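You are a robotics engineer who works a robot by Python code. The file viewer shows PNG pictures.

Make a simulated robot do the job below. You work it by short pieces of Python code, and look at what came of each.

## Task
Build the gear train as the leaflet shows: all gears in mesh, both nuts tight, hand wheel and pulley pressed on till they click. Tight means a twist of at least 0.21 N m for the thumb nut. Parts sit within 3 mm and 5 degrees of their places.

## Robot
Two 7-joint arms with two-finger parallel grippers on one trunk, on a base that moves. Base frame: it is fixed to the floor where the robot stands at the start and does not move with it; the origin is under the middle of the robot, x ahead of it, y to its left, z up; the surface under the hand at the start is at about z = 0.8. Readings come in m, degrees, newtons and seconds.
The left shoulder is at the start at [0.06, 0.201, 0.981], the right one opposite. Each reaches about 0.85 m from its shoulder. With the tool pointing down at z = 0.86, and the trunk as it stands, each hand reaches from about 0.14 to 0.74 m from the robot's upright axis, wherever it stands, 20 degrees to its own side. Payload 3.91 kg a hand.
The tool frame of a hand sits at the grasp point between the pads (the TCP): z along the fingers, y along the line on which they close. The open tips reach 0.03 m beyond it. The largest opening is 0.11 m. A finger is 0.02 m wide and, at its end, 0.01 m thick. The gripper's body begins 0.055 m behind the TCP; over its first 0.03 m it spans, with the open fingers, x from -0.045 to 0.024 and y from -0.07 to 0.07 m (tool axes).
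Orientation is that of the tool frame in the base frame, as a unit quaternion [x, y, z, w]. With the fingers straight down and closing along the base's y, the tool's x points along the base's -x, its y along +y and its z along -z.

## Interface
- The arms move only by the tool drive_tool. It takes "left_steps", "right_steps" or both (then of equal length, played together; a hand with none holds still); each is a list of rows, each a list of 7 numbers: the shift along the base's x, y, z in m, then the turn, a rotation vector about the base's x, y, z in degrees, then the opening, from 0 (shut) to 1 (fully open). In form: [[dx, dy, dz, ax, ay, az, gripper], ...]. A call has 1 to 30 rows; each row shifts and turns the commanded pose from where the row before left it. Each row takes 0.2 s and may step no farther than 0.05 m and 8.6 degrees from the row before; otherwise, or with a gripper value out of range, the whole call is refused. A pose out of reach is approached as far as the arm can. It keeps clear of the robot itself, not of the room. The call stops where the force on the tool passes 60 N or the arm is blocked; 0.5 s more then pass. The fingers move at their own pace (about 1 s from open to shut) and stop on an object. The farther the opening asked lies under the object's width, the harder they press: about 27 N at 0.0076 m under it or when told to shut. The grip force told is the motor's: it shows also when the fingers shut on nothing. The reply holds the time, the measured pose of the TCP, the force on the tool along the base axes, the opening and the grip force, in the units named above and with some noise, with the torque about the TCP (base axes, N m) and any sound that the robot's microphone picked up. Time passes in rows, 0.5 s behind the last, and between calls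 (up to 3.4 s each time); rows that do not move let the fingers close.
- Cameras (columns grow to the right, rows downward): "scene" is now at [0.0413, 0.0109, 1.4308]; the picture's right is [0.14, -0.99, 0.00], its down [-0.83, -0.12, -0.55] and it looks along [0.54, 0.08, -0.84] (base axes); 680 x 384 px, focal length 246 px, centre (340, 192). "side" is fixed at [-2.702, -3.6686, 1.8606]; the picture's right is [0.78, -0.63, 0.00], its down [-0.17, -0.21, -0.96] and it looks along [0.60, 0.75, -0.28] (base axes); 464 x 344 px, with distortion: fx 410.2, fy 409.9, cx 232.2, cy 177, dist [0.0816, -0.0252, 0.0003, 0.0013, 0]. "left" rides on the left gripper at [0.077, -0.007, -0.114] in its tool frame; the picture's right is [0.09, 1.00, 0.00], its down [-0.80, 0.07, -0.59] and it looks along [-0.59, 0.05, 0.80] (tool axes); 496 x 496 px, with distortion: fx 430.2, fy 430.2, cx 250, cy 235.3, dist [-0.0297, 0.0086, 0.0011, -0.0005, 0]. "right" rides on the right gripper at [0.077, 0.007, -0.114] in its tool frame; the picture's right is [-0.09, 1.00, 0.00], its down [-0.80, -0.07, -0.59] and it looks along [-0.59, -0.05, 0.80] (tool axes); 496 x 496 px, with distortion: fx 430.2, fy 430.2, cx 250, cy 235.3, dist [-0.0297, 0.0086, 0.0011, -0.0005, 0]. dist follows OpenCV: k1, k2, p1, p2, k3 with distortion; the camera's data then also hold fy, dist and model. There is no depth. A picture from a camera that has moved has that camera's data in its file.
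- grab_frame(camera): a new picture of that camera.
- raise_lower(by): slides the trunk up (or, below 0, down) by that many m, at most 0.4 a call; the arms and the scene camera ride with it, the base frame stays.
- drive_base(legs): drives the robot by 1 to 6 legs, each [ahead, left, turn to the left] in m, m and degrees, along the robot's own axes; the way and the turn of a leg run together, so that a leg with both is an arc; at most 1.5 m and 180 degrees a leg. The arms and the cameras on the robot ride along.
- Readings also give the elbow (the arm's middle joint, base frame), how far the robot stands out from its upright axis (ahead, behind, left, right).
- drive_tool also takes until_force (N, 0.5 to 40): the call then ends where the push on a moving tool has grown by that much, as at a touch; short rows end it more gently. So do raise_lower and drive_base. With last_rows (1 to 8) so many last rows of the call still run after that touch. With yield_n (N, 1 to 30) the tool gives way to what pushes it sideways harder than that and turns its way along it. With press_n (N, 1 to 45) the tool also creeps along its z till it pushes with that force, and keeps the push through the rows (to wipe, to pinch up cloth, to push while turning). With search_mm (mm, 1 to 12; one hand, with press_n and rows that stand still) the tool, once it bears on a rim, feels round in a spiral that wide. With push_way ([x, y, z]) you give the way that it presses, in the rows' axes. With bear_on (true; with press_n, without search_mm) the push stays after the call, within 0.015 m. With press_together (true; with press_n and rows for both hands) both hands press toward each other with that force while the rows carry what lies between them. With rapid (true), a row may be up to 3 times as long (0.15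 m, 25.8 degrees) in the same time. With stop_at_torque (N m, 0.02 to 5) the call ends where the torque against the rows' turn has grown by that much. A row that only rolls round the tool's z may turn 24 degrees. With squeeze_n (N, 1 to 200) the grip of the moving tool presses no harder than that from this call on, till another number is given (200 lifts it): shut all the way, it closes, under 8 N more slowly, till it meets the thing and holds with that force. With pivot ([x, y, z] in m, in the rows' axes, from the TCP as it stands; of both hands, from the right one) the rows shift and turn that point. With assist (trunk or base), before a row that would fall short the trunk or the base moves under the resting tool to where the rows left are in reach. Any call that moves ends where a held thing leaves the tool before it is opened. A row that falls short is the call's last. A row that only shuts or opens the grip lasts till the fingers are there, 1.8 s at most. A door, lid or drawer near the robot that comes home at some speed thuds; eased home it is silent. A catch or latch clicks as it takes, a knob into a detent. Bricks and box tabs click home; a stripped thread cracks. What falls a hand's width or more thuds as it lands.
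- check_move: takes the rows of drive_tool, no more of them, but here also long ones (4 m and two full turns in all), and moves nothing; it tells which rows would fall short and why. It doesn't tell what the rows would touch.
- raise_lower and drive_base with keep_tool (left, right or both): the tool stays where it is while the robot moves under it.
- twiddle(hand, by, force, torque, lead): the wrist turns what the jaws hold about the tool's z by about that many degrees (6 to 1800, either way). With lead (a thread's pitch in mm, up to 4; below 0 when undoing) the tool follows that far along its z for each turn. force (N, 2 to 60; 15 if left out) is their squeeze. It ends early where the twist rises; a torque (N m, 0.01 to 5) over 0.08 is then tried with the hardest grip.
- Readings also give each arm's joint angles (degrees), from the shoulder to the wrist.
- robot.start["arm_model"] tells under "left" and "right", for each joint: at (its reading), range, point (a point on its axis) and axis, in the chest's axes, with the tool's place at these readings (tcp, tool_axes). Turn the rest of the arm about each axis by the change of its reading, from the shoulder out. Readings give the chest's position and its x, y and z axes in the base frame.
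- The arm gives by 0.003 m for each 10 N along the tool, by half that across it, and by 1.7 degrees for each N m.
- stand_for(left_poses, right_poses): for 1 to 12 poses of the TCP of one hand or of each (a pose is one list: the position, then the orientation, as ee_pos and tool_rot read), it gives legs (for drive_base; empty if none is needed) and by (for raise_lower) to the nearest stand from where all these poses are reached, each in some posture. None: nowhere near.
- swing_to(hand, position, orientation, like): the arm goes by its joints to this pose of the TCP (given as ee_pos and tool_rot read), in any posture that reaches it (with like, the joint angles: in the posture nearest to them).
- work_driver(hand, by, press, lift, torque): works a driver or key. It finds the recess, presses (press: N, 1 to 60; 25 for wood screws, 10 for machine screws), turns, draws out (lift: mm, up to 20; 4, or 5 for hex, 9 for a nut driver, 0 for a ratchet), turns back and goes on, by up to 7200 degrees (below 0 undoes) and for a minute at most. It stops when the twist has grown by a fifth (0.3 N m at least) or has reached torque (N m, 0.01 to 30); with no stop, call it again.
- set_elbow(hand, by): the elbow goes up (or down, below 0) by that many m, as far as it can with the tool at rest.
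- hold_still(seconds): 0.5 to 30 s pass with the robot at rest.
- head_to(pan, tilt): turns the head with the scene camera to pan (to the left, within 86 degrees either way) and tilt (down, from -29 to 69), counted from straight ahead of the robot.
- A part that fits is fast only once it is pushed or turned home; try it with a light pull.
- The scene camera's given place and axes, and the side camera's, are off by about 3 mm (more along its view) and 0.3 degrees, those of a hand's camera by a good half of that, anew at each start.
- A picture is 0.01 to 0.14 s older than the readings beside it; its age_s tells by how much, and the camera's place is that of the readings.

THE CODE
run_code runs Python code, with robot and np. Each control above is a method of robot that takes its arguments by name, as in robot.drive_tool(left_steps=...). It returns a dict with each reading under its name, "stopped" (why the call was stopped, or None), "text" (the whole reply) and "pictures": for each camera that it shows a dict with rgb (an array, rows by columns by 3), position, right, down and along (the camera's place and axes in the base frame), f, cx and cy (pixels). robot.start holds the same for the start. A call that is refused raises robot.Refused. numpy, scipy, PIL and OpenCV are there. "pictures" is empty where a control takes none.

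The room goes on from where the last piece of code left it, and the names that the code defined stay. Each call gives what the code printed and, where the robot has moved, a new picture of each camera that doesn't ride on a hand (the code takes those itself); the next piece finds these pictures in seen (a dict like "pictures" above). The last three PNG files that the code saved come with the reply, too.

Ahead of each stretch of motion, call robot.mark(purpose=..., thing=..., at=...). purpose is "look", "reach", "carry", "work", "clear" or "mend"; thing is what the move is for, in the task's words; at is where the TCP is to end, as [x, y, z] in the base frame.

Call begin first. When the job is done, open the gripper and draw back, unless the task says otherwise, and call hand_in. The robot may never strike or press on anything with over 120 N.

Request:
begin()

```text
The code runs in /workdir/runs/start0.
time: 0.0
left_ee_pos: [0.3639, 0.3323, 1.0925]
left_tool_rot: [0.0, 1.0, 0.0, -0.001]
left_force: [-0.5, -0.4, 1.0]
left_moment: [0.0, 0.0, -0.02]
left_finger_gap: 0.11
left_grip_force: 0.1
left_joint angles: [4.8, -1.5, 2.2, 90.7, -20.0, 89.8, -2.8]
left_elbow: [0.0519, 0.318, 1.2981]
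right_ee_pos: [0.3719, -0.0675, 1.1419]
right_tool_rot: [-0.001, 1.0, 0.001, -0.001]
right_force: [-0.4, -0.5, 0.0]
right_moment: [0.01, -0.03, -0.01]
right_finger_gap: 0.1099
right_grip_force: 0.1
right_joint angles: [-33.4, 15.3, 7.4, 79.9, -17.2, 98.0, 40.3]
right_elbow: [0.1336, -0.2668, 1.303]
trunk travel left (down, up): [-0.425, 0.165]
robot x, y, heading: [0.0007, -0.0035, 0.0]
stands out: [0.424, 0.287, 0.402, 0.344]
chest position: [0.0025, -0.0001, 0.9806]
chest axes: [[1.0, 0.0, -0.0012], [0.0, 1.0, -0.0005], [0.0012, 0.0005, 1.0]]
head pan, tilt: [8.3, 56.7]
at 0 s; pictures: scene, side
```

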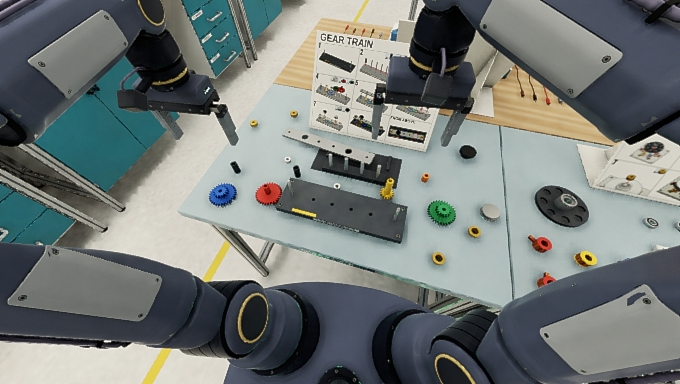

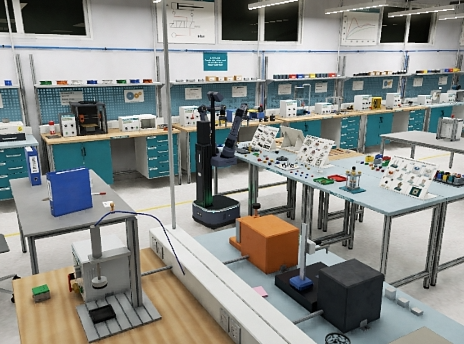

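```python
from PIL import Image
import cv2, json
print(robot.start.keys())
print(robot.start['arm_model'])
pics={}
for c in ['scene','left','right']:
    r=robot.grab_frame(camera=c)
    p=r['pictures'][c]; pics[c]=p
    print(c,{k:v for k,v in p.items() if k!='rgb'})
def save(rgb,name,s=2,box=None):
    im=Image.fromarray(np.asarray(rgb).astype(np.uint8))
    if box: im=im.crop(box)
    im=im.resize((int(im.width*s),int(im.height*s)),Image.LANCZOS); im.save(name)
save(pics['scene']['rgb'],'s.png',4,(190,20,530,290))
save(pics['left']['rgb'],'l.png',2)
save(pics['right']['rgb'],'r.png',2)
```

```text
dict_keys(['stopped', 'text', 'time', 'left_ee_pos', 'left_tool_rot', 'left_force', 'left_moment', 'left_finger_gap', 'left_grip_force', 'left_joint angles', 'left_elbow', 'right_ee_pos', 'right_tool_rot', 'right_force', 'right_moment', 'right_finger_gap', 'right_grip_force', 'right_joint angles', 'right_elbow', 'trunk travel left (down, up)', 'robot x, y, heading', 'stands out', 'chest position', 'chest axes', 'head pan, tilt', 'pictures', 'arm_model'])
{'left': {'at': [4.82, -1.47, 2.15, 90.67, -19.98, 89.83, -2.78], 'range': [[-129.0, 129.0], [-84.0, 118.0], [-147.0, 147.0], [2.0, 152.0], [-164.0, 164.0], [-115.0, 115.0], [-172.0, 172.0]], 'point': [[0.059, 0.1458, -0.1508], [0.0588, 0.2009, 0.0004], [0.0561, 0.2354, 0.0957], [0.0498, 0.3159, 0.3181], [0.1495, 0.3208, 0.3179], [0.3615, 0.331, 0.3176], [0.3616, 0.3311, 0.2476]], 'axis': [[-0.0011, 0.3424, 0.9396], [-0.0836, 0.9362, -0.3413], [0.0266, -0.3403, -0.94], [-0.0462, 0.9389, -0.3412], [-0.9988, -0.0485, 0.0017], [-0.0485, 0.9988, 0.0005], [-0.0013, -0.0005, 1.0]], 'slides': [False, False, False, False, False, False, False], 'tcp': [0.3617, 0.3312, 0.1126], 'tool_axes': [[-1.0, 0.0, -0.0013], [0.0, 1.0, 0.0005],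 [0.0013, 0.0005, -1.0]]}, 'right': {'at': [-33.37, 15.29, 7.43, 79.92, -17.17, 98.02, 40.32], 'range': [[-129.0, 129.0], [-84.0, 118.0], [-147.0, 147.0], [2.0, 152.0], [-164.0, 164.0], [-115.0, 115.0], [-172.0, 172.0]], 'point': [[0.059, -0.1466, -0.151], [0.0588, -0.2019, 0.0002], [0.081, -0.2217, 0.0971], [0.1329, -0.2678, 0.3233], [0.2083, -0.2039, 0.3374], [0.3684, -0.068, 0.3672], [0.3685, -0.0679, 0.2972]], 'axis': [[0.0011, 0.3434, -0.9392], [-0.5503, 0.7844, 0.2861], [0.2191, -0.195, 0.956], [-0.6499, 0.7017, 0.2921], [0.7549, 0.6406, 0.1407], [-0.647, 0.7625, -0.0003], [0.0011, 0.0006, -1.0]], 'slides': [False, False, False, False, False, False, False], 'tcp': [0.3687, -0.0678, 0.1622], 'tool_axes': [[-1.0, 0.0, -0.0011], [0.0, 1.0, 0.0006], [0.0011, 0.0006, -1.0]]}}
scene {'position': array([0.0413, 0.0109, 1.4308]), 'right': array([ 1.447e-01, -9.895e-01,  3.000e-04]), 'down': array([-0.8276, -0.1212, -0.5481]), 'along': array([ 0.5424,  0.079 , -0.8364]), 'f': 246.1, 'cx': 340.0, 'cy': 192.0, 'age_s': 0.047}
left {'position': array([0.287 , 0.3256, 1.2083]), 'right': array([-8.660e-02,  9.962e-01, -3.000e-04]), 'down': array([0.8019, 0.0699, 0.5933]), 'along': array([ 0.5912,  0.0511, -0.8049]), 'f': 430.2, 'cx': 250.0, 'cy': 235.3, 'fy': 430.2, 'dist': array([-0.0297,  0.0086,  0.0011, -0.0005,  0.    ]), 'model': 'radial', 'age_s': 0.024}
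right {'position': array([ 0.2927, -0.0607,  1.256 ]), 'right': array([8.720e-02, 9.962e-01, 4.000e-04]), 'down': array([ 0.8019, -0.0704,  0.5932]), 'along': array([ 0.591 , -0.0514, -0.805 ]), 'f': 430.2, 'cx': 250.0, 'cy': 235.3, 'fy': 430.2, 'dist': array([-0.0297,  0.0086,  0.0011, -0.0005,  0.    ]), 'model': 'radial', 'age_s': 0.051}
at 0 s; pictures: s.png, l.png, r.png
```

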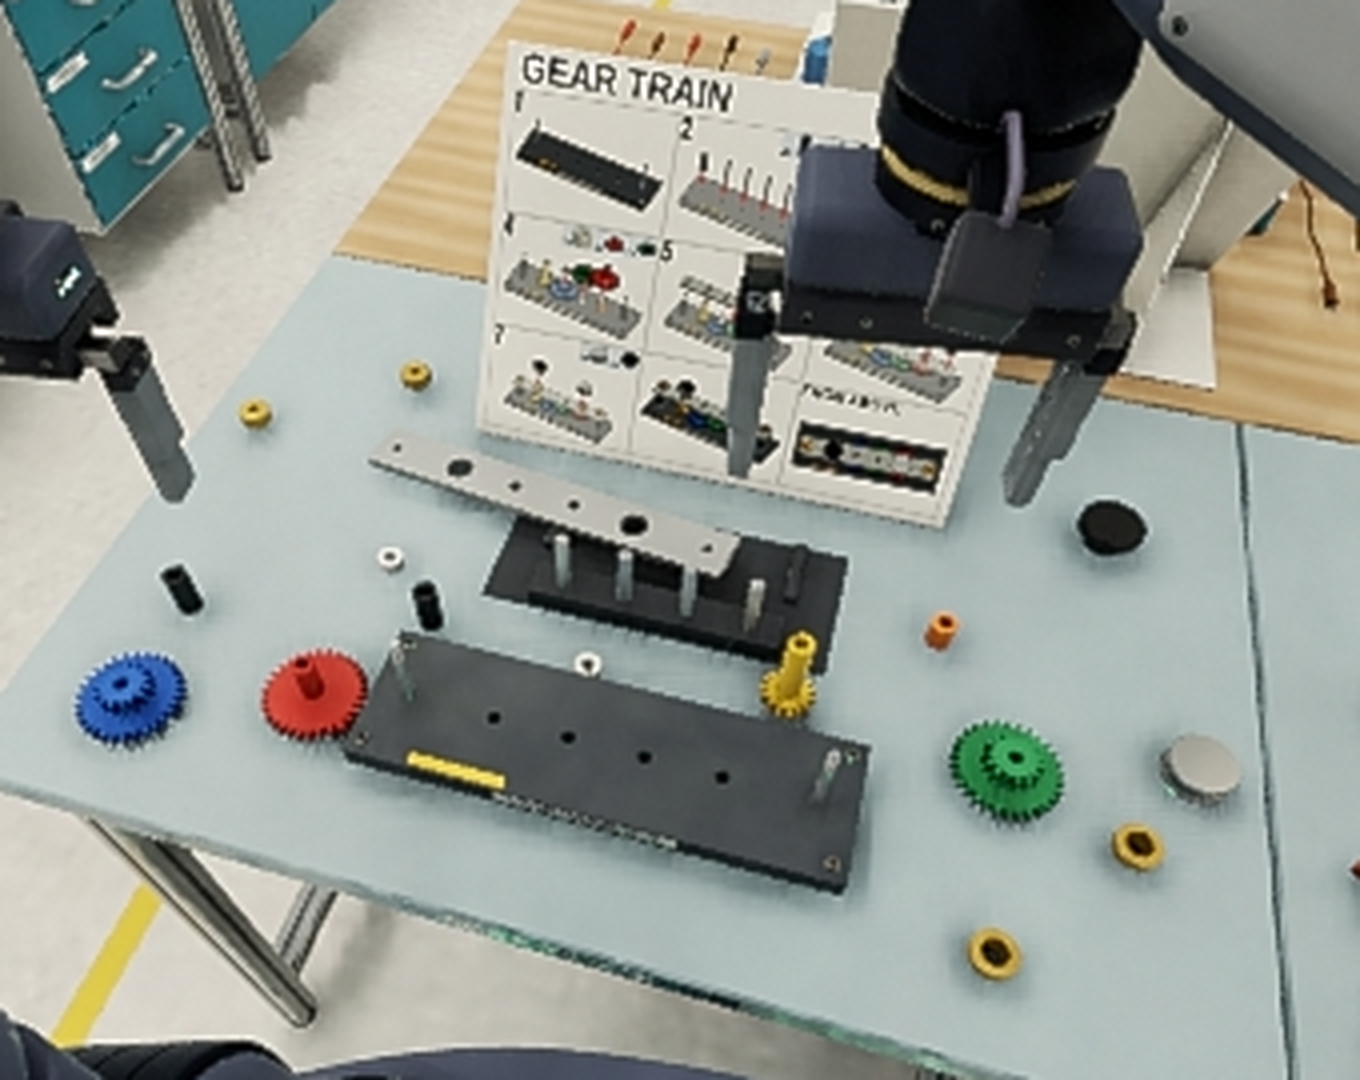

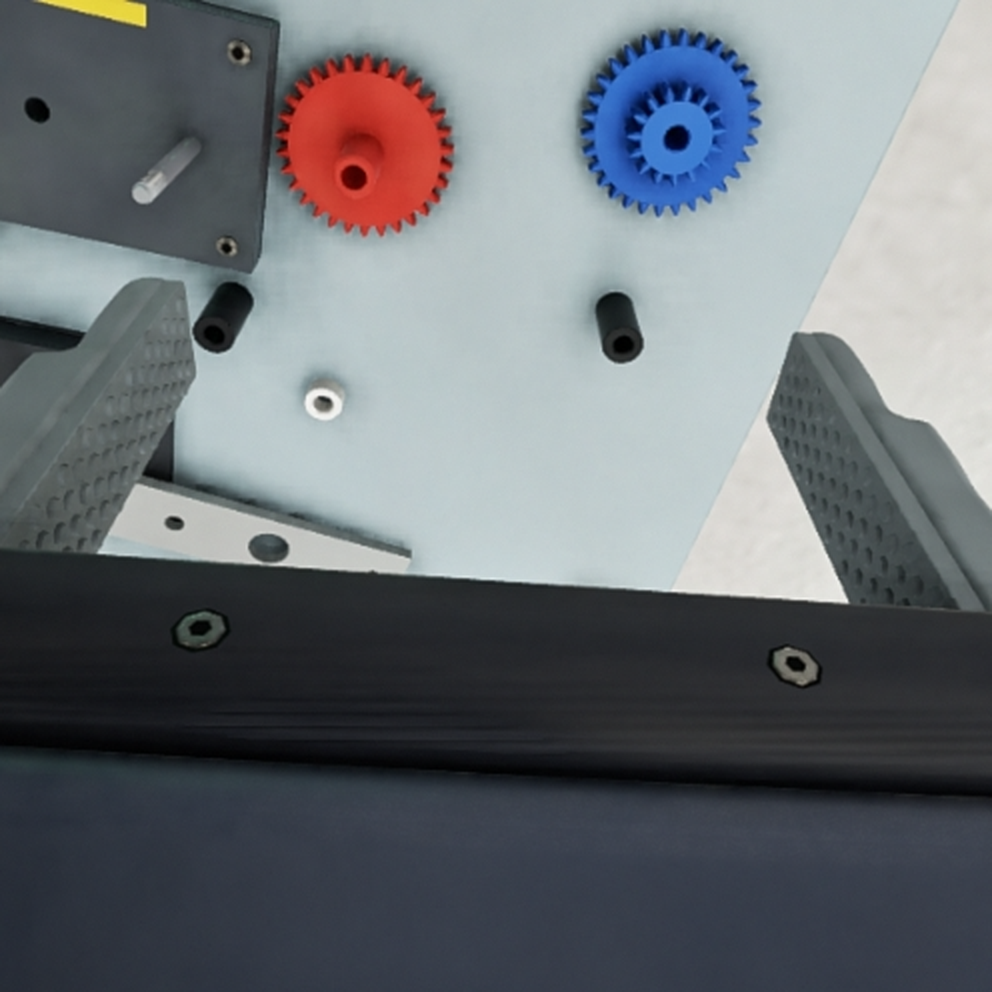

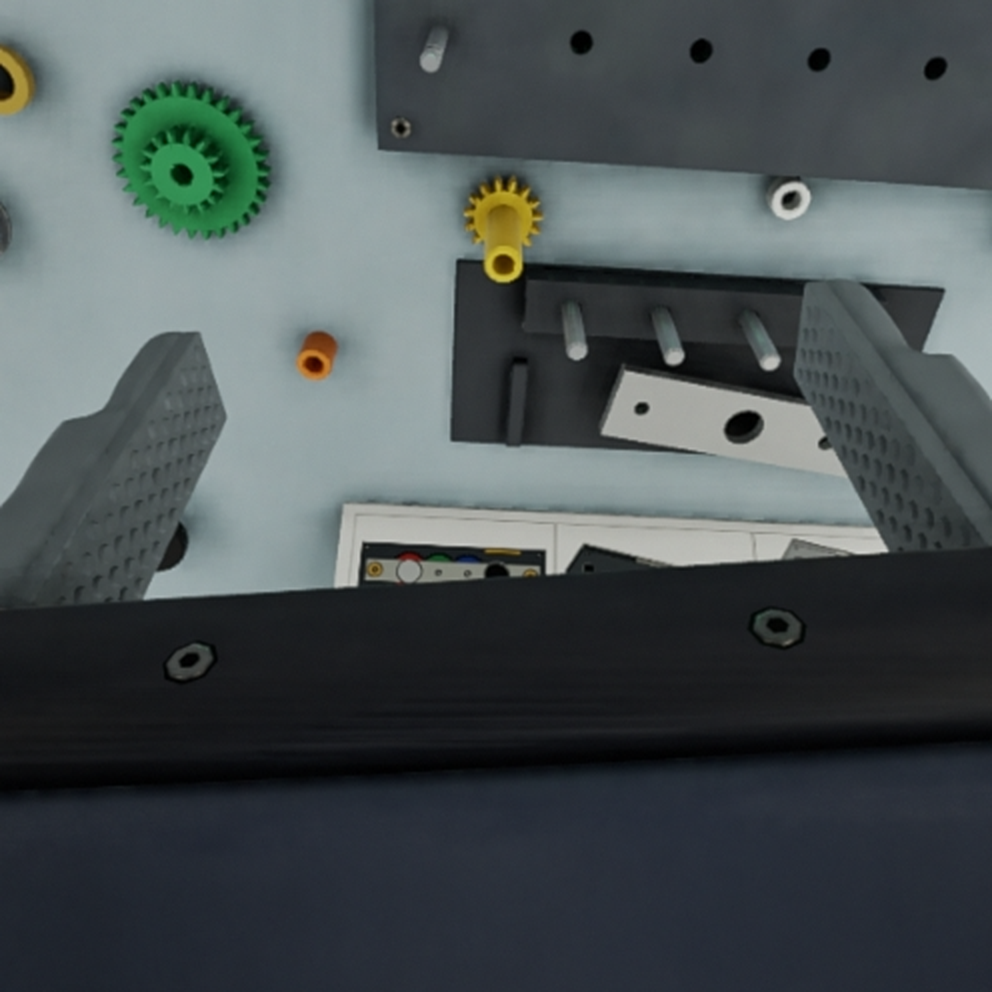

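```python
from scipy.spatial.transform import Rotation as Rot
np.set_printoptions(precision=4,suppress=True,linewidth=160)
def ray(p,u,v):
    if 'dist' in p and p.get('dist') is not None:
        K=np.array([[p['f'],0,p['cx']],[0,p.get('fy',p['f']),p['cy']],[0,0,1]])
        x,y=cv2.undistortPoints(np.array([[[u,v]]],float),K,np.array(p['dist'],float))[0,0]
    else:
        x,y=(u-p['cx'])/p['f'],(v-p['cy'])/p['f']
    d=x*np.array(p['right'])+y*np.array(p['down'])+np.array(p['along'])
    return np.array(p['position']),d/np.linalg.norm(d)
def onz(p,u,v,z):
    o,d=ray(p,u,v); return o+d*(z-o[2])/d[2]
def proj(p,X):
    X=np.atleast_2d(X)-np.array(p['position'])
    c=np.stack([X@np.array(p['right']),X@np.array(p['down']),X@np.array(p['along'])],1)
    K=np.array([[p['f'],0,p['cx']],[0,p.get('fy',p['f']),p['cy']],[0,0,1]])
    dist=np.array(p['dist'],float) if p.get('dist') is not None else np.zeros(5)
    uv,_=cv2.projectPoints(c,np.zeros(3),np.zeros(3),K,dist)
    return uv[:,0,:].squeeze()
def tri(obs):
    A=np.zeros((3,3));b=np.zeros(3);L=[]
    for p,u,v in obs:
        o,d=ray(p,u,v);M=np.eye(3)-np.outer(d,d);A+=M;b+=M@o;L.append((o,M))
    X=np.linalg.solve(A,b)
    return X,[round(float(np.linalg.norm(M@(X-o)))*1000,1) for o,M in L]
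S0,L0,R0=pics['scene'],pics['left'],pics['right']
def sc(x,y): return (S0,190+x/4-0.375,20+y/4-.375)
def lc(x,y): return (L0,x/2-.25,y/2-.25)
def rc(x,y): return (R0,x/2-.25,y/2-.25)
for n,o in dict(h1=[sc(493,717),lc(37,110),rc(935,68)],h2=[sc(568,737),rc(819,59)],h3=[sc(644,757),rc(701,50)],h4=[sc(722,777),rc(581,42)],
  green=[sc(1015,758),rc(181,174)],blue=[sc(121,684),lc(676,137)],red=[sc(304,662),lc(353,177)],yel=[sc(803,641),rc(503,264)],orange=[sc(945,622),rc(314,364)],
  white1=[sc(390,557),lc(323,402)],white2=[sc(588,663),rc(790,200)],bl1=[sc(175,573),lc(623,344)],bl2=[sc(426,590),lc(214,334)],
  studL=[sc(397,645),lc(143,192)],studR=[sc(833,755),rc(431,62)],pin4=[sc(757,584),rc(577,352)],pin3=[sc(690,570),rc(674,356)],pin2=[sc(626,554),rc(769,361)],
  brh=[sc(708,548),rc(642,408)],brH=[sc(634,524),rc(743,426)],brH2=[sc(459,467),lc(268,547)],leafBR=[sc(943,526),rc(343,504)]).items():
    print(n,*tri(o))
for n,q in dict(BL=(477,433),BR=(943,526),nut1=(255,412),nut2=(415,374),n3=(1138,846),n4=(994,952),wheel=(1112,526),pul=(1200,765)).items():
    print(n,onz(*sc(*q),0.81))
print(robot.start['text'])
```

```text
h1 [0.3947 0.1377 0.8275] [4.5, 0.7, 4.1]
h2 [0.3868 0.0824 0.8273] [3.7, 3.7]
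h3 [0.3777 0.0271 0.8298] [3.4, 3.4]
h4 [ 0.3689 -0.0278  0.8326] [3.1, 3.1]
green [ 0.4051 -0.2204  0.8483] [1.3, 1.3]
blue [0.3774 0.4063 0.8443] [1.0, 1.0]
red [0.4016 0.2755 0.8619] [1.1, 1.1]
yel [ 0.4447 -0.0697  0.8964] [3.2, 3.2]
orange [ 0.5044 -0.1749  0.8617] [1.9, 1.9]
white1 [0.5308 0.2538 0.8291] [1.4, 1.4]
white2 [0.4558 0.0785 0.8208] [4.3, 4.3]
bl1 [0.4668 0.3964 0.8612] [0.8, 0.8]
bl2 [0.4832 0.2091 0.853 ] [1.8, 1.8]
studL [0.403  0.2028 0.8946] [1.4, 1.4]
studR [ 0.3588 -0.0904  0.8985] [2.7, 2.7]
pin4 [ 0.5    -0.0376  0.8826] [3.7, 3.7]
pin3 [0.5109 0.0112 0.8757] [4.0, 4.0]
pin2 [0.5189 0.0596 0.8752] [4.4, 4.4]
brh [ 0.5586 -0.0005  0.8479] [4.2, 4.2]
brH [0.5856 0.0609 0.8352] [4.8, 4.8]
brH2 [0.6307 0.2194 0.8346] [2.4, 2.4]
leafBR [ 0.5937 -0.1761  0.867 ] [2.2, 2.2]
BL [0.7034 0.2219 0.81  ]
BR [ 0.6494 -0.1925  0.81  ]
nut1 [0.701 0.431 0.81 ]
nut2 [0.7743 0.2977 0.81  ]
n3 [ 0.3705 -0.3115  0.81  ]
n4 [ 0.281  -0.2089  0.81  ]
wheel [ 0.6702 -0.334   0.81  ]
pul [ 0.442  -0.3651  0.81  ]
time: 0.0
left_ee_pos: [0.3639, 0.3323, 1.0925]
left_tool_rot: [0.0, 1.0, 0.0, -0.001]
left_force: [-0.5, -0.4, 1.0]
left_moment: [0.0, 0.0, -0.02]
left_finger_gap: 0.11
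left_grip_force: 0.1
left_joint angles: [4.8, -1.5, 2.2, 90.7, -20.0, 89.8, -2.8]
left_elbow: [0.0519, 0.318, 1.2981]
right_ee_pos: [0.3719, -0.0675, 1.1419]
right_tool_rot: [-0.001, 1.0, 0.001, -0.001]
right_force: [-0.4, -0.5, 0.0]
right_moment: [0.01, -0.03, -0.01]
right_finger_gap: 0.1099
right_grip_force: 0.1
right_joint angles: [-33.4, 15.3, 7.4, 79.9, -17.2, 98.0, 40.3]
right_elbow: [0.1336, -0.2668, 1.303]
trunk travel left (down, up): [-0.425, 0.165]
robot x, y, heading: [0.0007, -0.0035, 0.0]
stands out: [0.424, 0.287, 0.402, 0.344]
chest position: [0.0025, -0.0001, 0.9806]
chest axes: [[1.0, 0.0, -0.0012], [0.0, 1.0, -0.0005], [0.0012, 0.0005, 1.0]]
head pan, tilt: [8.3, 56.7]
at 0 s; pictures: none, as the robot has not moved
```

```python
from scipy.spatial.transform import Slerp
ST={'r':robot.start}
GR={'left':1.0,'right':1.0}
def upd(r):
    ST['r']=r; return r
def pos(h): return np.array(ST['r'][h+'_ee_pos'],float)
def rot(h): return Rot.from_quat(ST['r'][h+'_tool_rot'])
DOWN=Rot.from_quat([0,1,0,0])
def ori(yaw=0,pitch=0,roll=0):
    # pitch>0: fingers point forward (along the yawed x)
    return Rot.from_euler('z',yaw,degrees=True)*Rot.from_euler('y',-pitch,degrees=True)*Rot.from_euler('x',roll,degrees=True)*DOWN
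def brief(r,h):
    R=Rot.from_quat(r[h+'_tool_rot']); e=(R*DOWN.inv()).as_euler('ZYX',degrees=True)
    print(f"t={r['time']} {h} p={np.array(r[h+'_ee_pos'])} ypr={e.round(1)} F={r[h+'_force']} M={r[h+'_moment']} gap={r[h+'_finger_gap']} gf={r[h+'_grip_force']} stop={r['stopped']}")
    known=('time','left_','right_','trunk','robot x','stands','chest','head pan')
    for l in r['text'].split('\n'):
        if not l.startswith(known): print('   >',l)
def plan(h,wps,step=0.04,astep=7.5,p0=None,R0=None,g0=None):
    p=pos(h) if p0 is None else p0; R=rot(h) if R0 is None else R0; g=GR[h] if g0 is None else g0; rows=[]
    for w in wps:
        p1=p if w[0] is None else np.array(w[0],float); R1=R if w[1] is None else w[1]; g1=g if w[2] is None else w[2]
        st=w[3] if len(w)>3 else step
        rv=(R1*R.inv()).as_rotvec(degrees=True)
        n=max(1,int(np.ceil(max(np.linalg.norm(p1-p)/st,np.linalg.norm(rv)/astep)-1e-6)))
        for i in range(n): rows.append([*((p1-p)/n),*(rv/n),float(g1)])
        p,R,g=p1,R1,g1
    return [[float(x) for x in r] for r in rows]
def run(h,rows,quiet=False,**kw):
    while rows:
        r=upd(robot.drive_tool(**{h+'_steps':rows[:30]},**kw)); GR[h]=rows[:30][-1][6]; rows=rows[30:]
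        if r['stopped']: break
    if not quiet: brief(r,h)
    return r
def move(h,*wps,step=0.04,astep=7.5,quiet=False,**kw):
    return run(h,plan(h,wps,step,astep),quiet=quiet,**kw)
def check(h,*wps):
    r=robot.check_move(**{h+'_steps':plan(h,wps,step=1,astep=60)}); print(r['text'])
PIC={}
def snap(c,name=None,n=1):
    ps=[robot.grab_frame(camera=c) for i in range(n)]
    p=dict(ps[-1]['pictures'][c])
    if n>1:
        p['rgb']=np.mean([np.asarray(q['pictures'][c]['rgb'],float) for q in ps],0).round().astype(np.uint8)
        for k in ['position','right','down','along']: p[k]=np.mean([q['pictures'][c][k] for q in ps],0)
    if name: PIC[name]=p
    return p
r=robot.grab_frame(camera='right'); print(r.keys())
for i in range(4): 
    p=snap('right'); print(p['position'],p['along'],p['down'])
check('right',([0.49,0.0,1.10],ori(-8,32),1))
```

```text
dict_keys(['stopped', 'text', 'taken', 'pictures'])
[ 0.2927 -0.0607  1.256 ] [ 0.591  -0.0514 -0.805 ] [ 0.8019 -0.0704  0.5932]
[ 0.2927 -0.0607  1.256 ] [ 0.591  -0.0514 -0.805 ] [ 0.8019 -0.0704  0.5932]
[ 0.2927 -0.0607  1.256 ] [ 0.591  -0.0514 -0.805 ] [ 0.8019 -0.0704  0.5932]
[ 0.2927 -0.0607  1.256 ] [ 0.591  -0.0514 -0.805 ] [ 0.8019 -0.0704  0.5932]
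every row is in reach
at 0 s; pictures: scene, side
```

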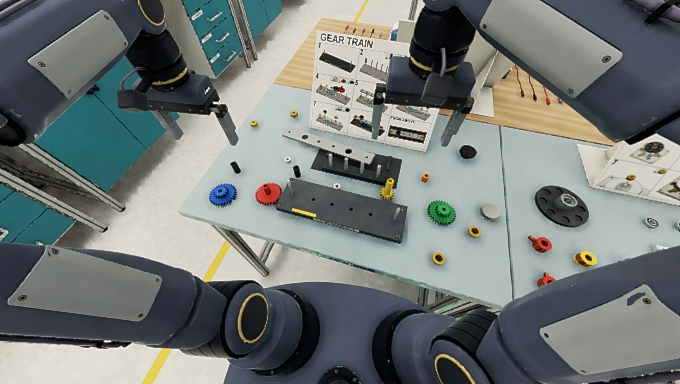

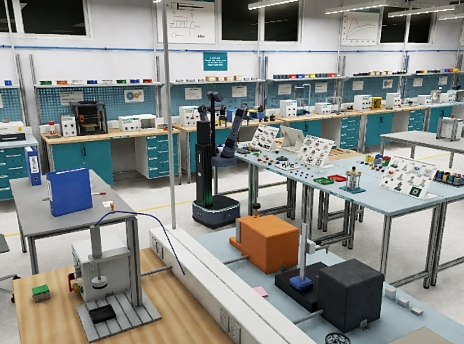

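```python
BL=onz(*sc(477,433),0.815);BR=onz(*sc(943,526),0.815)
e=(BL-BR)/np.linalg.norm(BL-BR)
o,d=ray(*sc(510,42)); t=((BL-o)@e)/(d@e); TL=o+t*d; TR=TL+BR-BL
print(BL,BR,TL,TR,e)
CAM={'left':dict(p=np.array([0.077,-0.007,-0.114])),'right':dict(p=np.array([0.077,0.007,-0.114]))}
for h,p in (('left',L0),('right',R0)):
    R=rot(h); CAM[h]['A']=R.inv().apply(np.array([p['right'],p['down'],p['along']])); print(R.inv().apply(p['position']-pos(h)),CAM[h]['A'])
def vcam(h,P,R):
    q=dict(L0 if h=='left' else R0); q['position']=np.array(P)+R.apply(CAM[h]['p']); q['right'],q['down'],q['along']=R.apply(CAM[h]['A']); return q
for P,R in [([0.49,0.0,1.10],ori(-8,32)),([0.50,0.02,1.08],ori(-4,38)),([0.50,0.02,1.06],ori(-4,42)),([0.52,0.01,1.08],ori(-4,36))]:
    q=vcam('right',P,R); print(q['position'],proj(q,np.array([BL,BR,TL,TR])).round().tolist())
```

```text
[0.698  0.2202 0.815 ] [ 0.6445 -0.1908  0.815 ] [0.8517 0.2002 1.0715] [ 0.7982 -0.2108  1.0715] [0.1291 0.9916 0.    ]
[ 0.0771 -0.0067 -0.1156] [[ 0.0866  0.9962  0.0005]
 [-0.8007  0.0699 -0.5949]
 [-0.5928  0.0511  0.8037]]
[ 0.0794  0.0072 -0.1139] [[-0.0892  0.996   0.0014]
 [-0.8006 -0.0708 -0.5949]
 [-0.5925 -0.0542  0.8037]]
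[0.3665 0.0244 1.1559] [[515.0, -6.0], [81.0, 39.0], [512.0, 303.0], [121.0, 328.0]]
[0.3699 0.0361 1.1224] [[489.0, -21.0], [20.0, 3.0], [463.0, 293.0], [73.0, 315.0]]
[0.3673 0.0363 1.0932] [[500.0, -31.0], [6.0, -4.0], [463.0, 290.0], [74.0, 313.0]]
[0.3915 0.026  1.127 ] [[507.0, -28.0], [21.0, -4.0], [482.0, 301.0], [72.0, 323.0]]
at 0 s; pictures: none, as the robot has not moved
```

```python
P,R=[0.485,0.022,1.075],ori(-3,34)
q=vcam('right',P,R); print(q['position'],proj(q,np.array([BL,BR,TL,TR])).round().tolist())
robot.mark(purpose='look',thing='leaflet',at=P)
r=move('right',(P,R,1))
p=snap('right','leaf1',4)
im=np.rot90(p['rgb'],2)
save(im,'a.png',3,(0,170,496,496))
save(im,'b.png',6,(0,200,250,496))
save(im,'c.png',6,(246,200,496,496))
```

```text
[0.358  0.0357 1.1265] [[471.0, 28.0], [32.0, 43.0], [455.0, 323.0], [71.0, 342.0]]
t=1.6 right p=[0.4846 0.0227 1.0755] ypr=[ -3.1 -34.   -0. ] F=[-1.1, -0.1, 0.9] M=[-0.01, 0.04, 0.02] gap=0.1099 gf=0.0 stop=None
   > right joints allow a turn about the tool's z of: [180.0, -240.0]
at 2 s; pictures: scene, side, a.png, b.png, c.png
```

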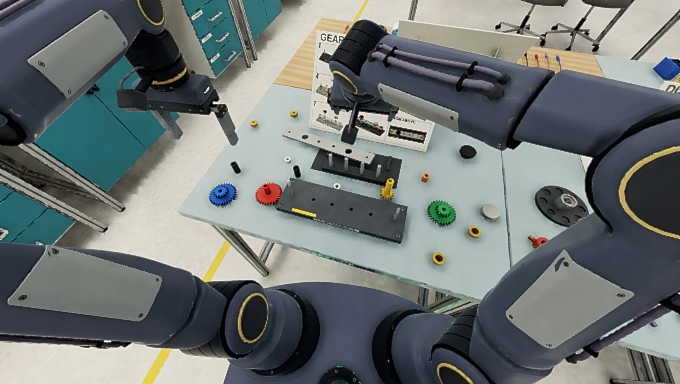

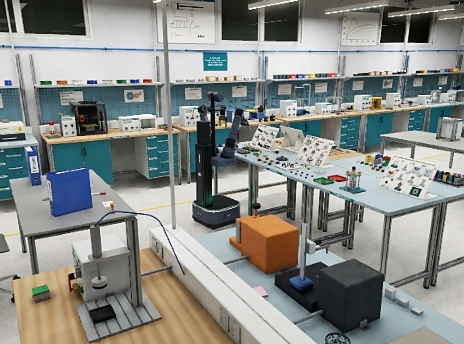

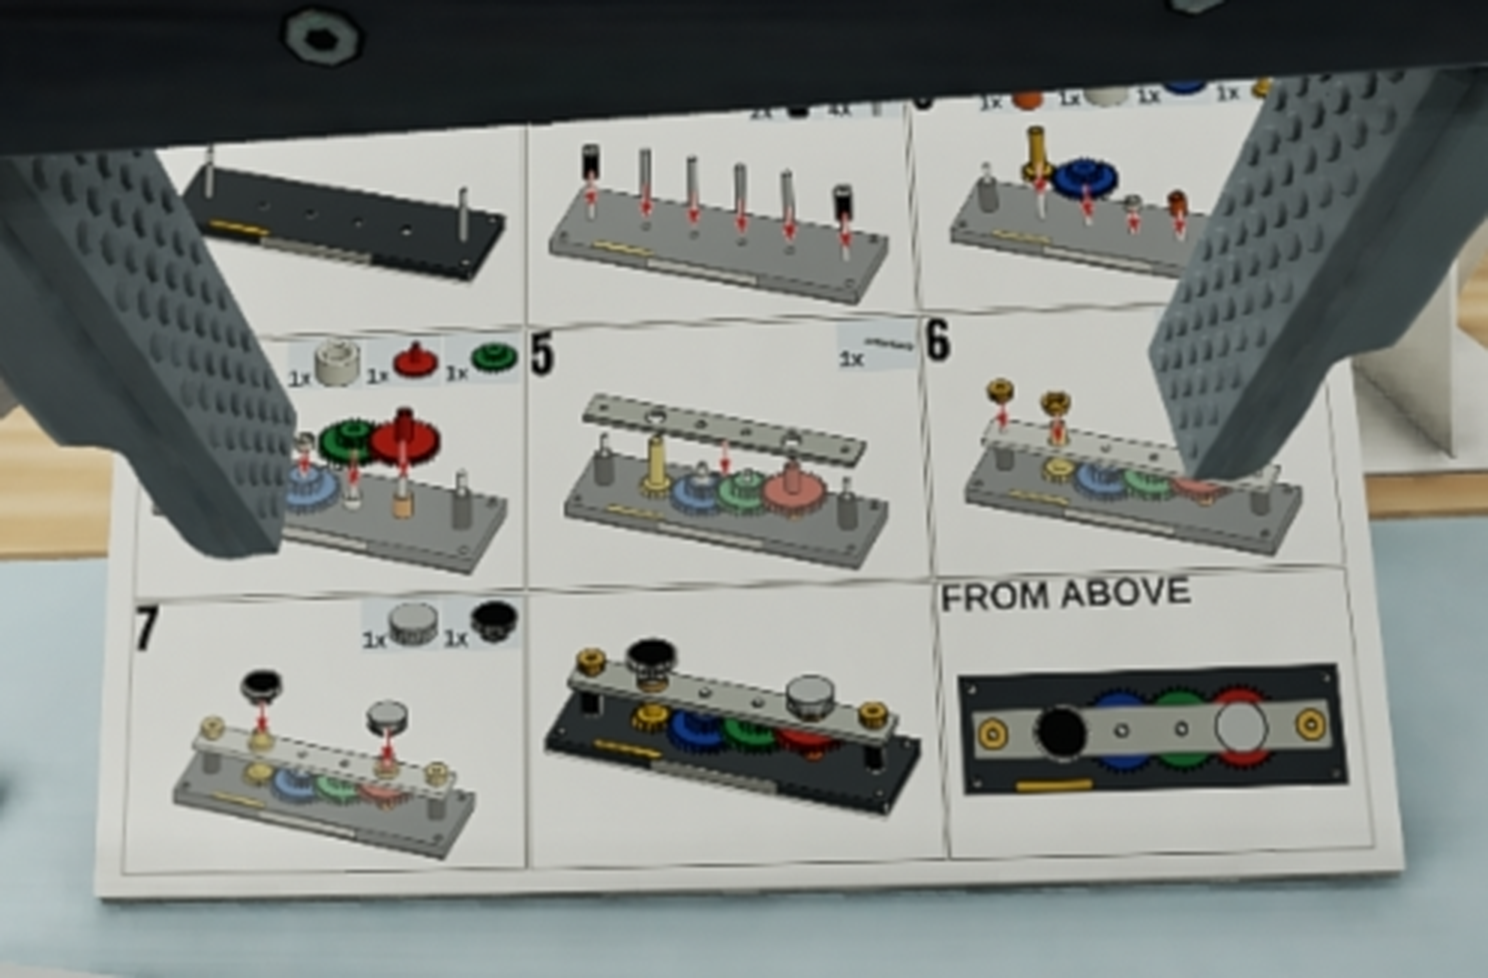

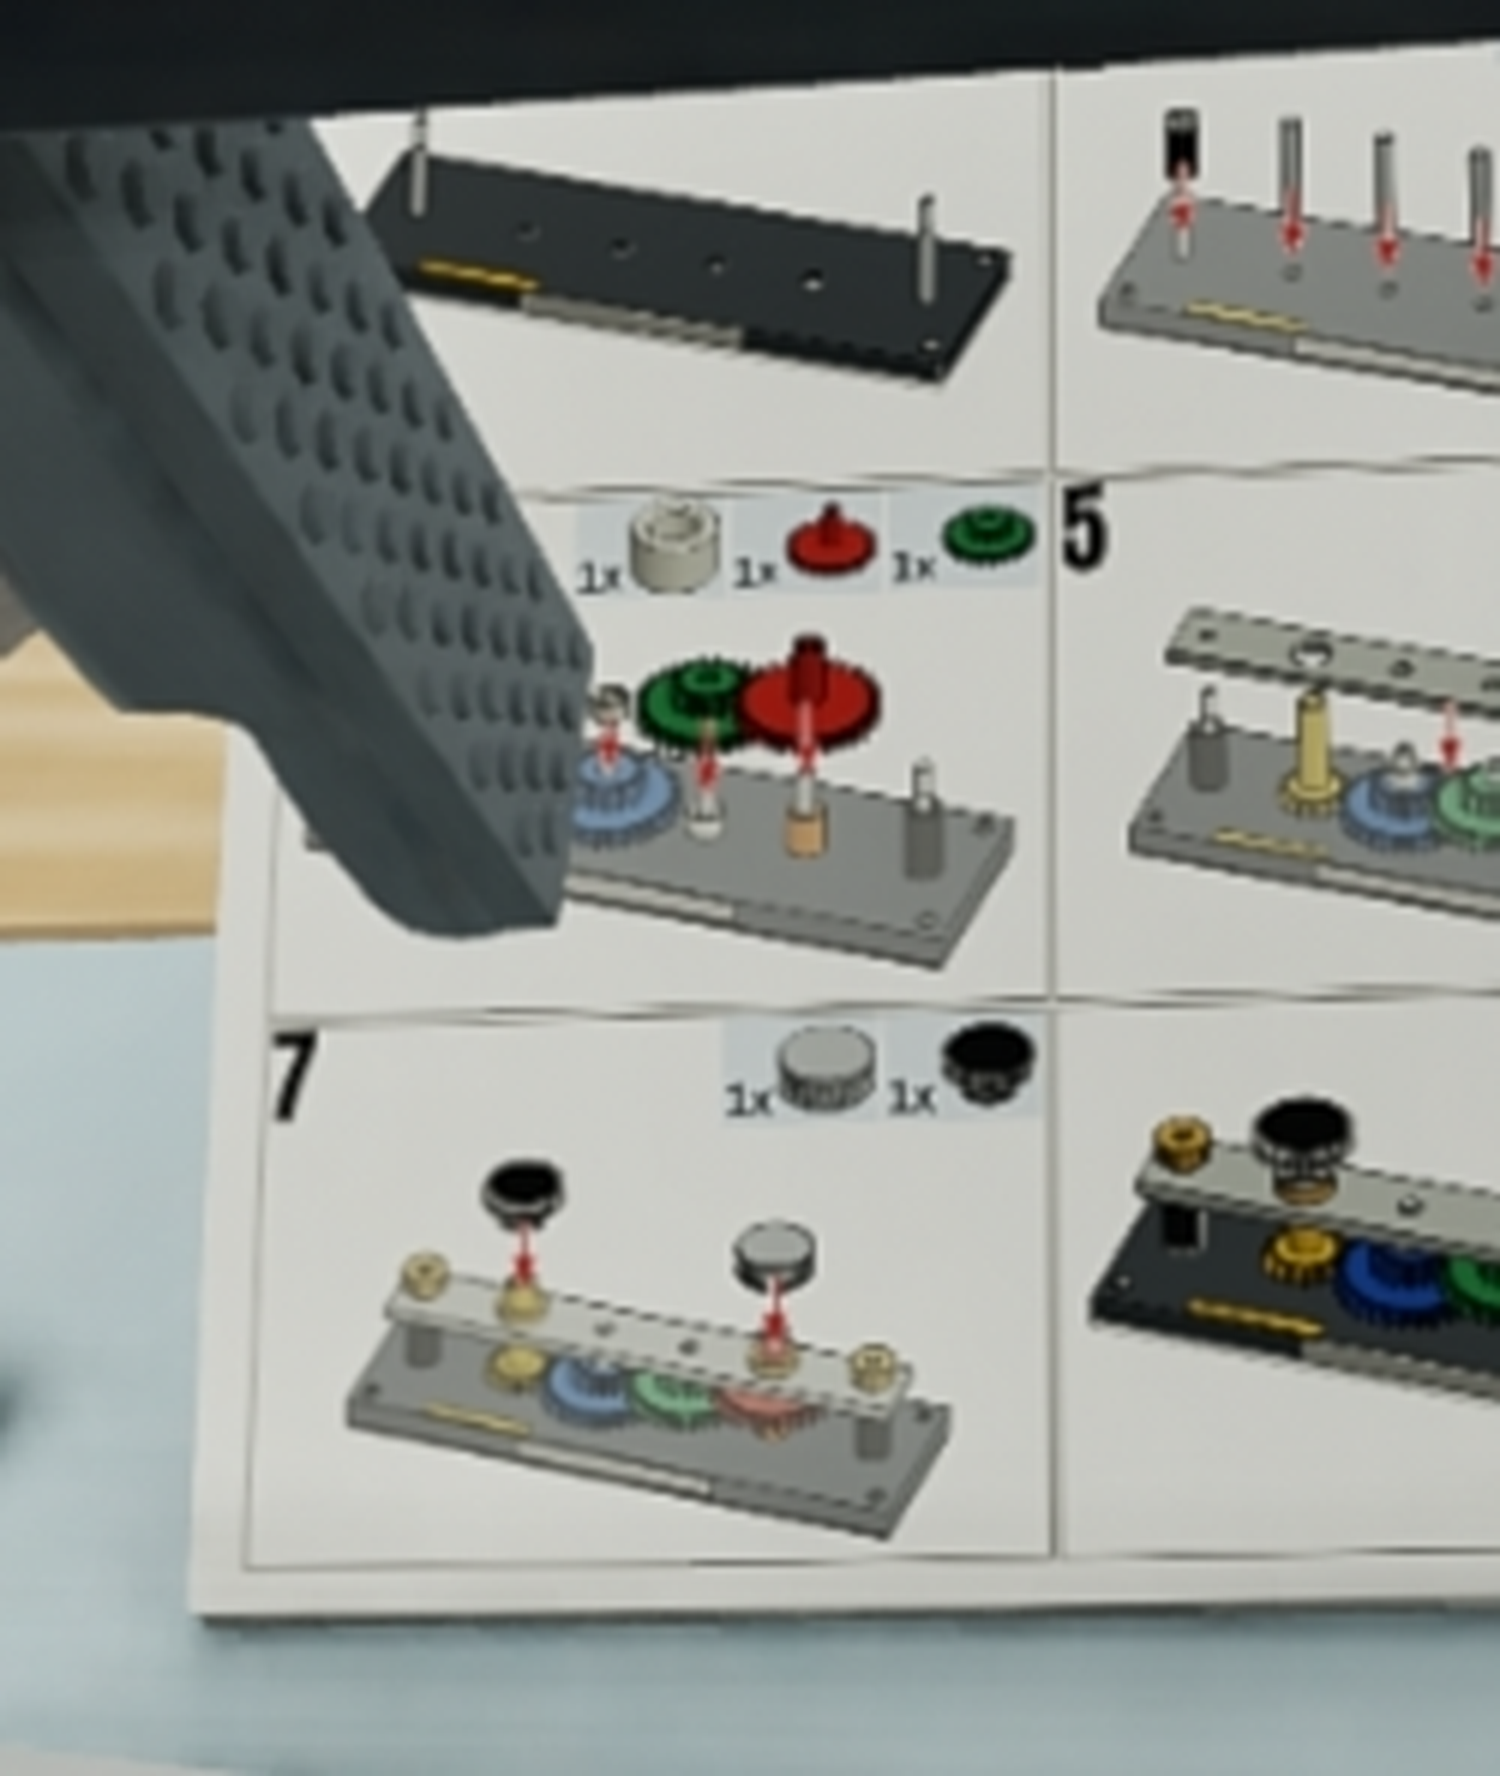

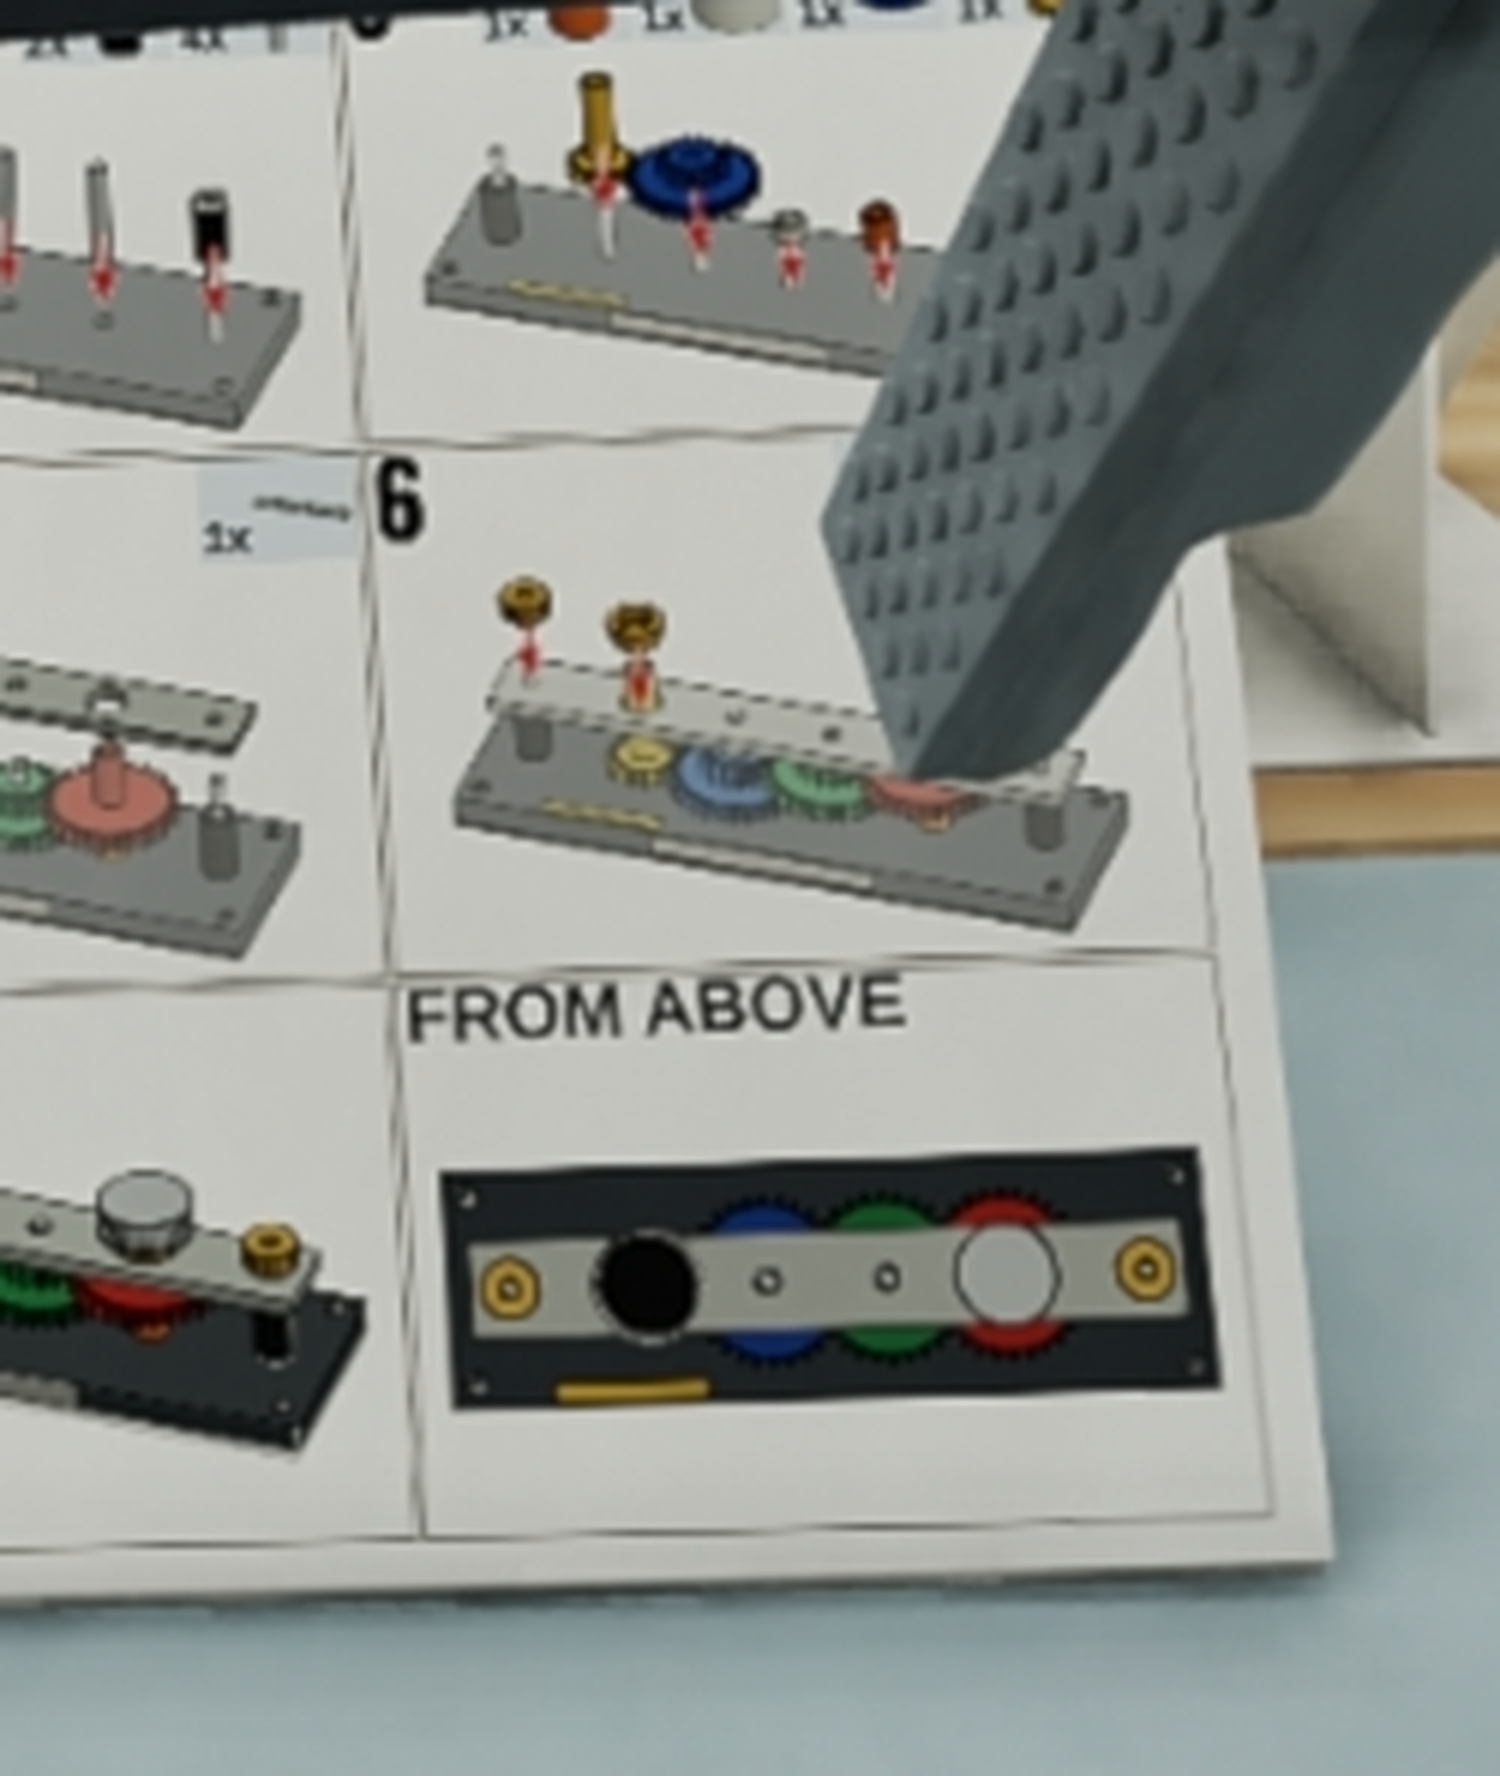

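```python
p=PIC['leaf1'];R=rot('right');print(R.inv().apply(p['position']-pos('right')),R.inv().apply(np.array([p['right'],p['down'],p['along']])))
print('edge',[onz(*sc(*q),0.81) for q in [(0,790),(500,938),(960,1072)]])
def pose(P,R): return [float(x) for x in [*P,*R.as_quat()]]
Lp=[pose([0.765,0.295,0.845],ori(0)),pose([0.765,0.295,0.93],ori(0)),pose([0.695,0.425,0.845],ori(0)),pose([0.36,-0.09,0.93],ori(-8)),pose([0.40,0.2,0.93],ori(-8))]
Rp=[pose([0.66,-0.33,0.85],ori(0)),pose([0.28,-0.21,0.845],ori(0)),pose([0.395,0.137,0.93],ori(-8)),pose([0.53,0.11,0.9],ori(-8))]
r=robot.stand_for(left_poses=Lp,right_poses=Rp);print(r)
for P in Lp: print(P[:3],end=' '); check('left',(P[:3],Rot.from_quat(P[3:]),1))
for P in Rp: print(P[:3],end=' '); check('right',(P[:3],Rot.from_quat(P[3:]),1))
p=snap('side','side1',4); save(p['rgb'],'a.png',7,(170,80,340,260))
S1=snap('scene','S1',8); save(S1['rgb'],'b.png',5,(190,90,510,290))
L1=snap('left','L1',6); save(np.rot90(L1['rgb'],2),'c.png',3,(0,180,496,496))
```

```text
[ 0.0767  0.0056 -0.1161] [[-0.0873  0.9961 -0.0019]
 [-0.8008 -0.0713 -0.5946]
 [-0.5925 -0.0504  0.804 ]]
edge [array([0.2983, 0.4778, 0.81  ]), array([0.2442, 0.1067, 0.81  ]), array([ 0.2031, -0.1834,  0.81  ])]
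{'stopped': None, 'text': 'legs: [[0.15, 0.0, 0.0], [0.0, 0.0, -15.0]]\nby: -0.1', 'legs': [[0.15, 0.0, 0.0], [0.0, 0.0, -15.0]], 'by': -0.1, 'pictures': {}}
[0.765, 0.295, 0.845] left hand would fall short: row 1 (row 1: joint 4 at its end (1 is at the shoulder); short by 0.082 m and 0.0 degrees; no clear posture reaches the last pose from here; it does with the base 0.2 m ahead and 0.0 to the left; with assist the robot looks for a place from which the rows are in reach)
[0.765, 0.295, 0.93] left hand would fall short: row 1 (row 1: joint 4 at its end (1 is at the shoulder); short by 0.097 m and 0.0 degrees; no clear posture reaches the last pose from here; it does with the base 0.2 m ahead and 0.0 to the left; with assist the robot looks for a place from which the rows are in reach)
[0.695, 0.425, 0.845] left hand would fall short: row 1 (row 1: joint 4 at its end (1 is at the shoulder); short by 0.032 m and 0.0 degrees; no clear posture reaches the last pose from here; it does with the base 0.1 m ahead and 0.0 to the left; it does with the tool turned by [21.0, -21.0, 0.0] degrees about the base axes; with assist the robot looks for a place from which the rows are in reach)
[0.36, -0.09, 0.93] left hand would fall short: row 1 (row 1: the arm would meet the other arm; short by 0.202 m and 3.0 degrees; another posture of the arm reaches the last pose; with assist the robot looks for a place from which the rows are in reach)
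[0.4, 0.2, 0.93] every row is in reach
[0.66, -0.33, 0.85] every row is in reach
[0.28, -0.21, 0.845] every row is in reach
[0.395, 0.137, 0.93] every row is in reach
[0.53, 0.11, 0.9] every row is in reach
at 2 s; pictures: scene, side, a.png, b.png, c.png
```

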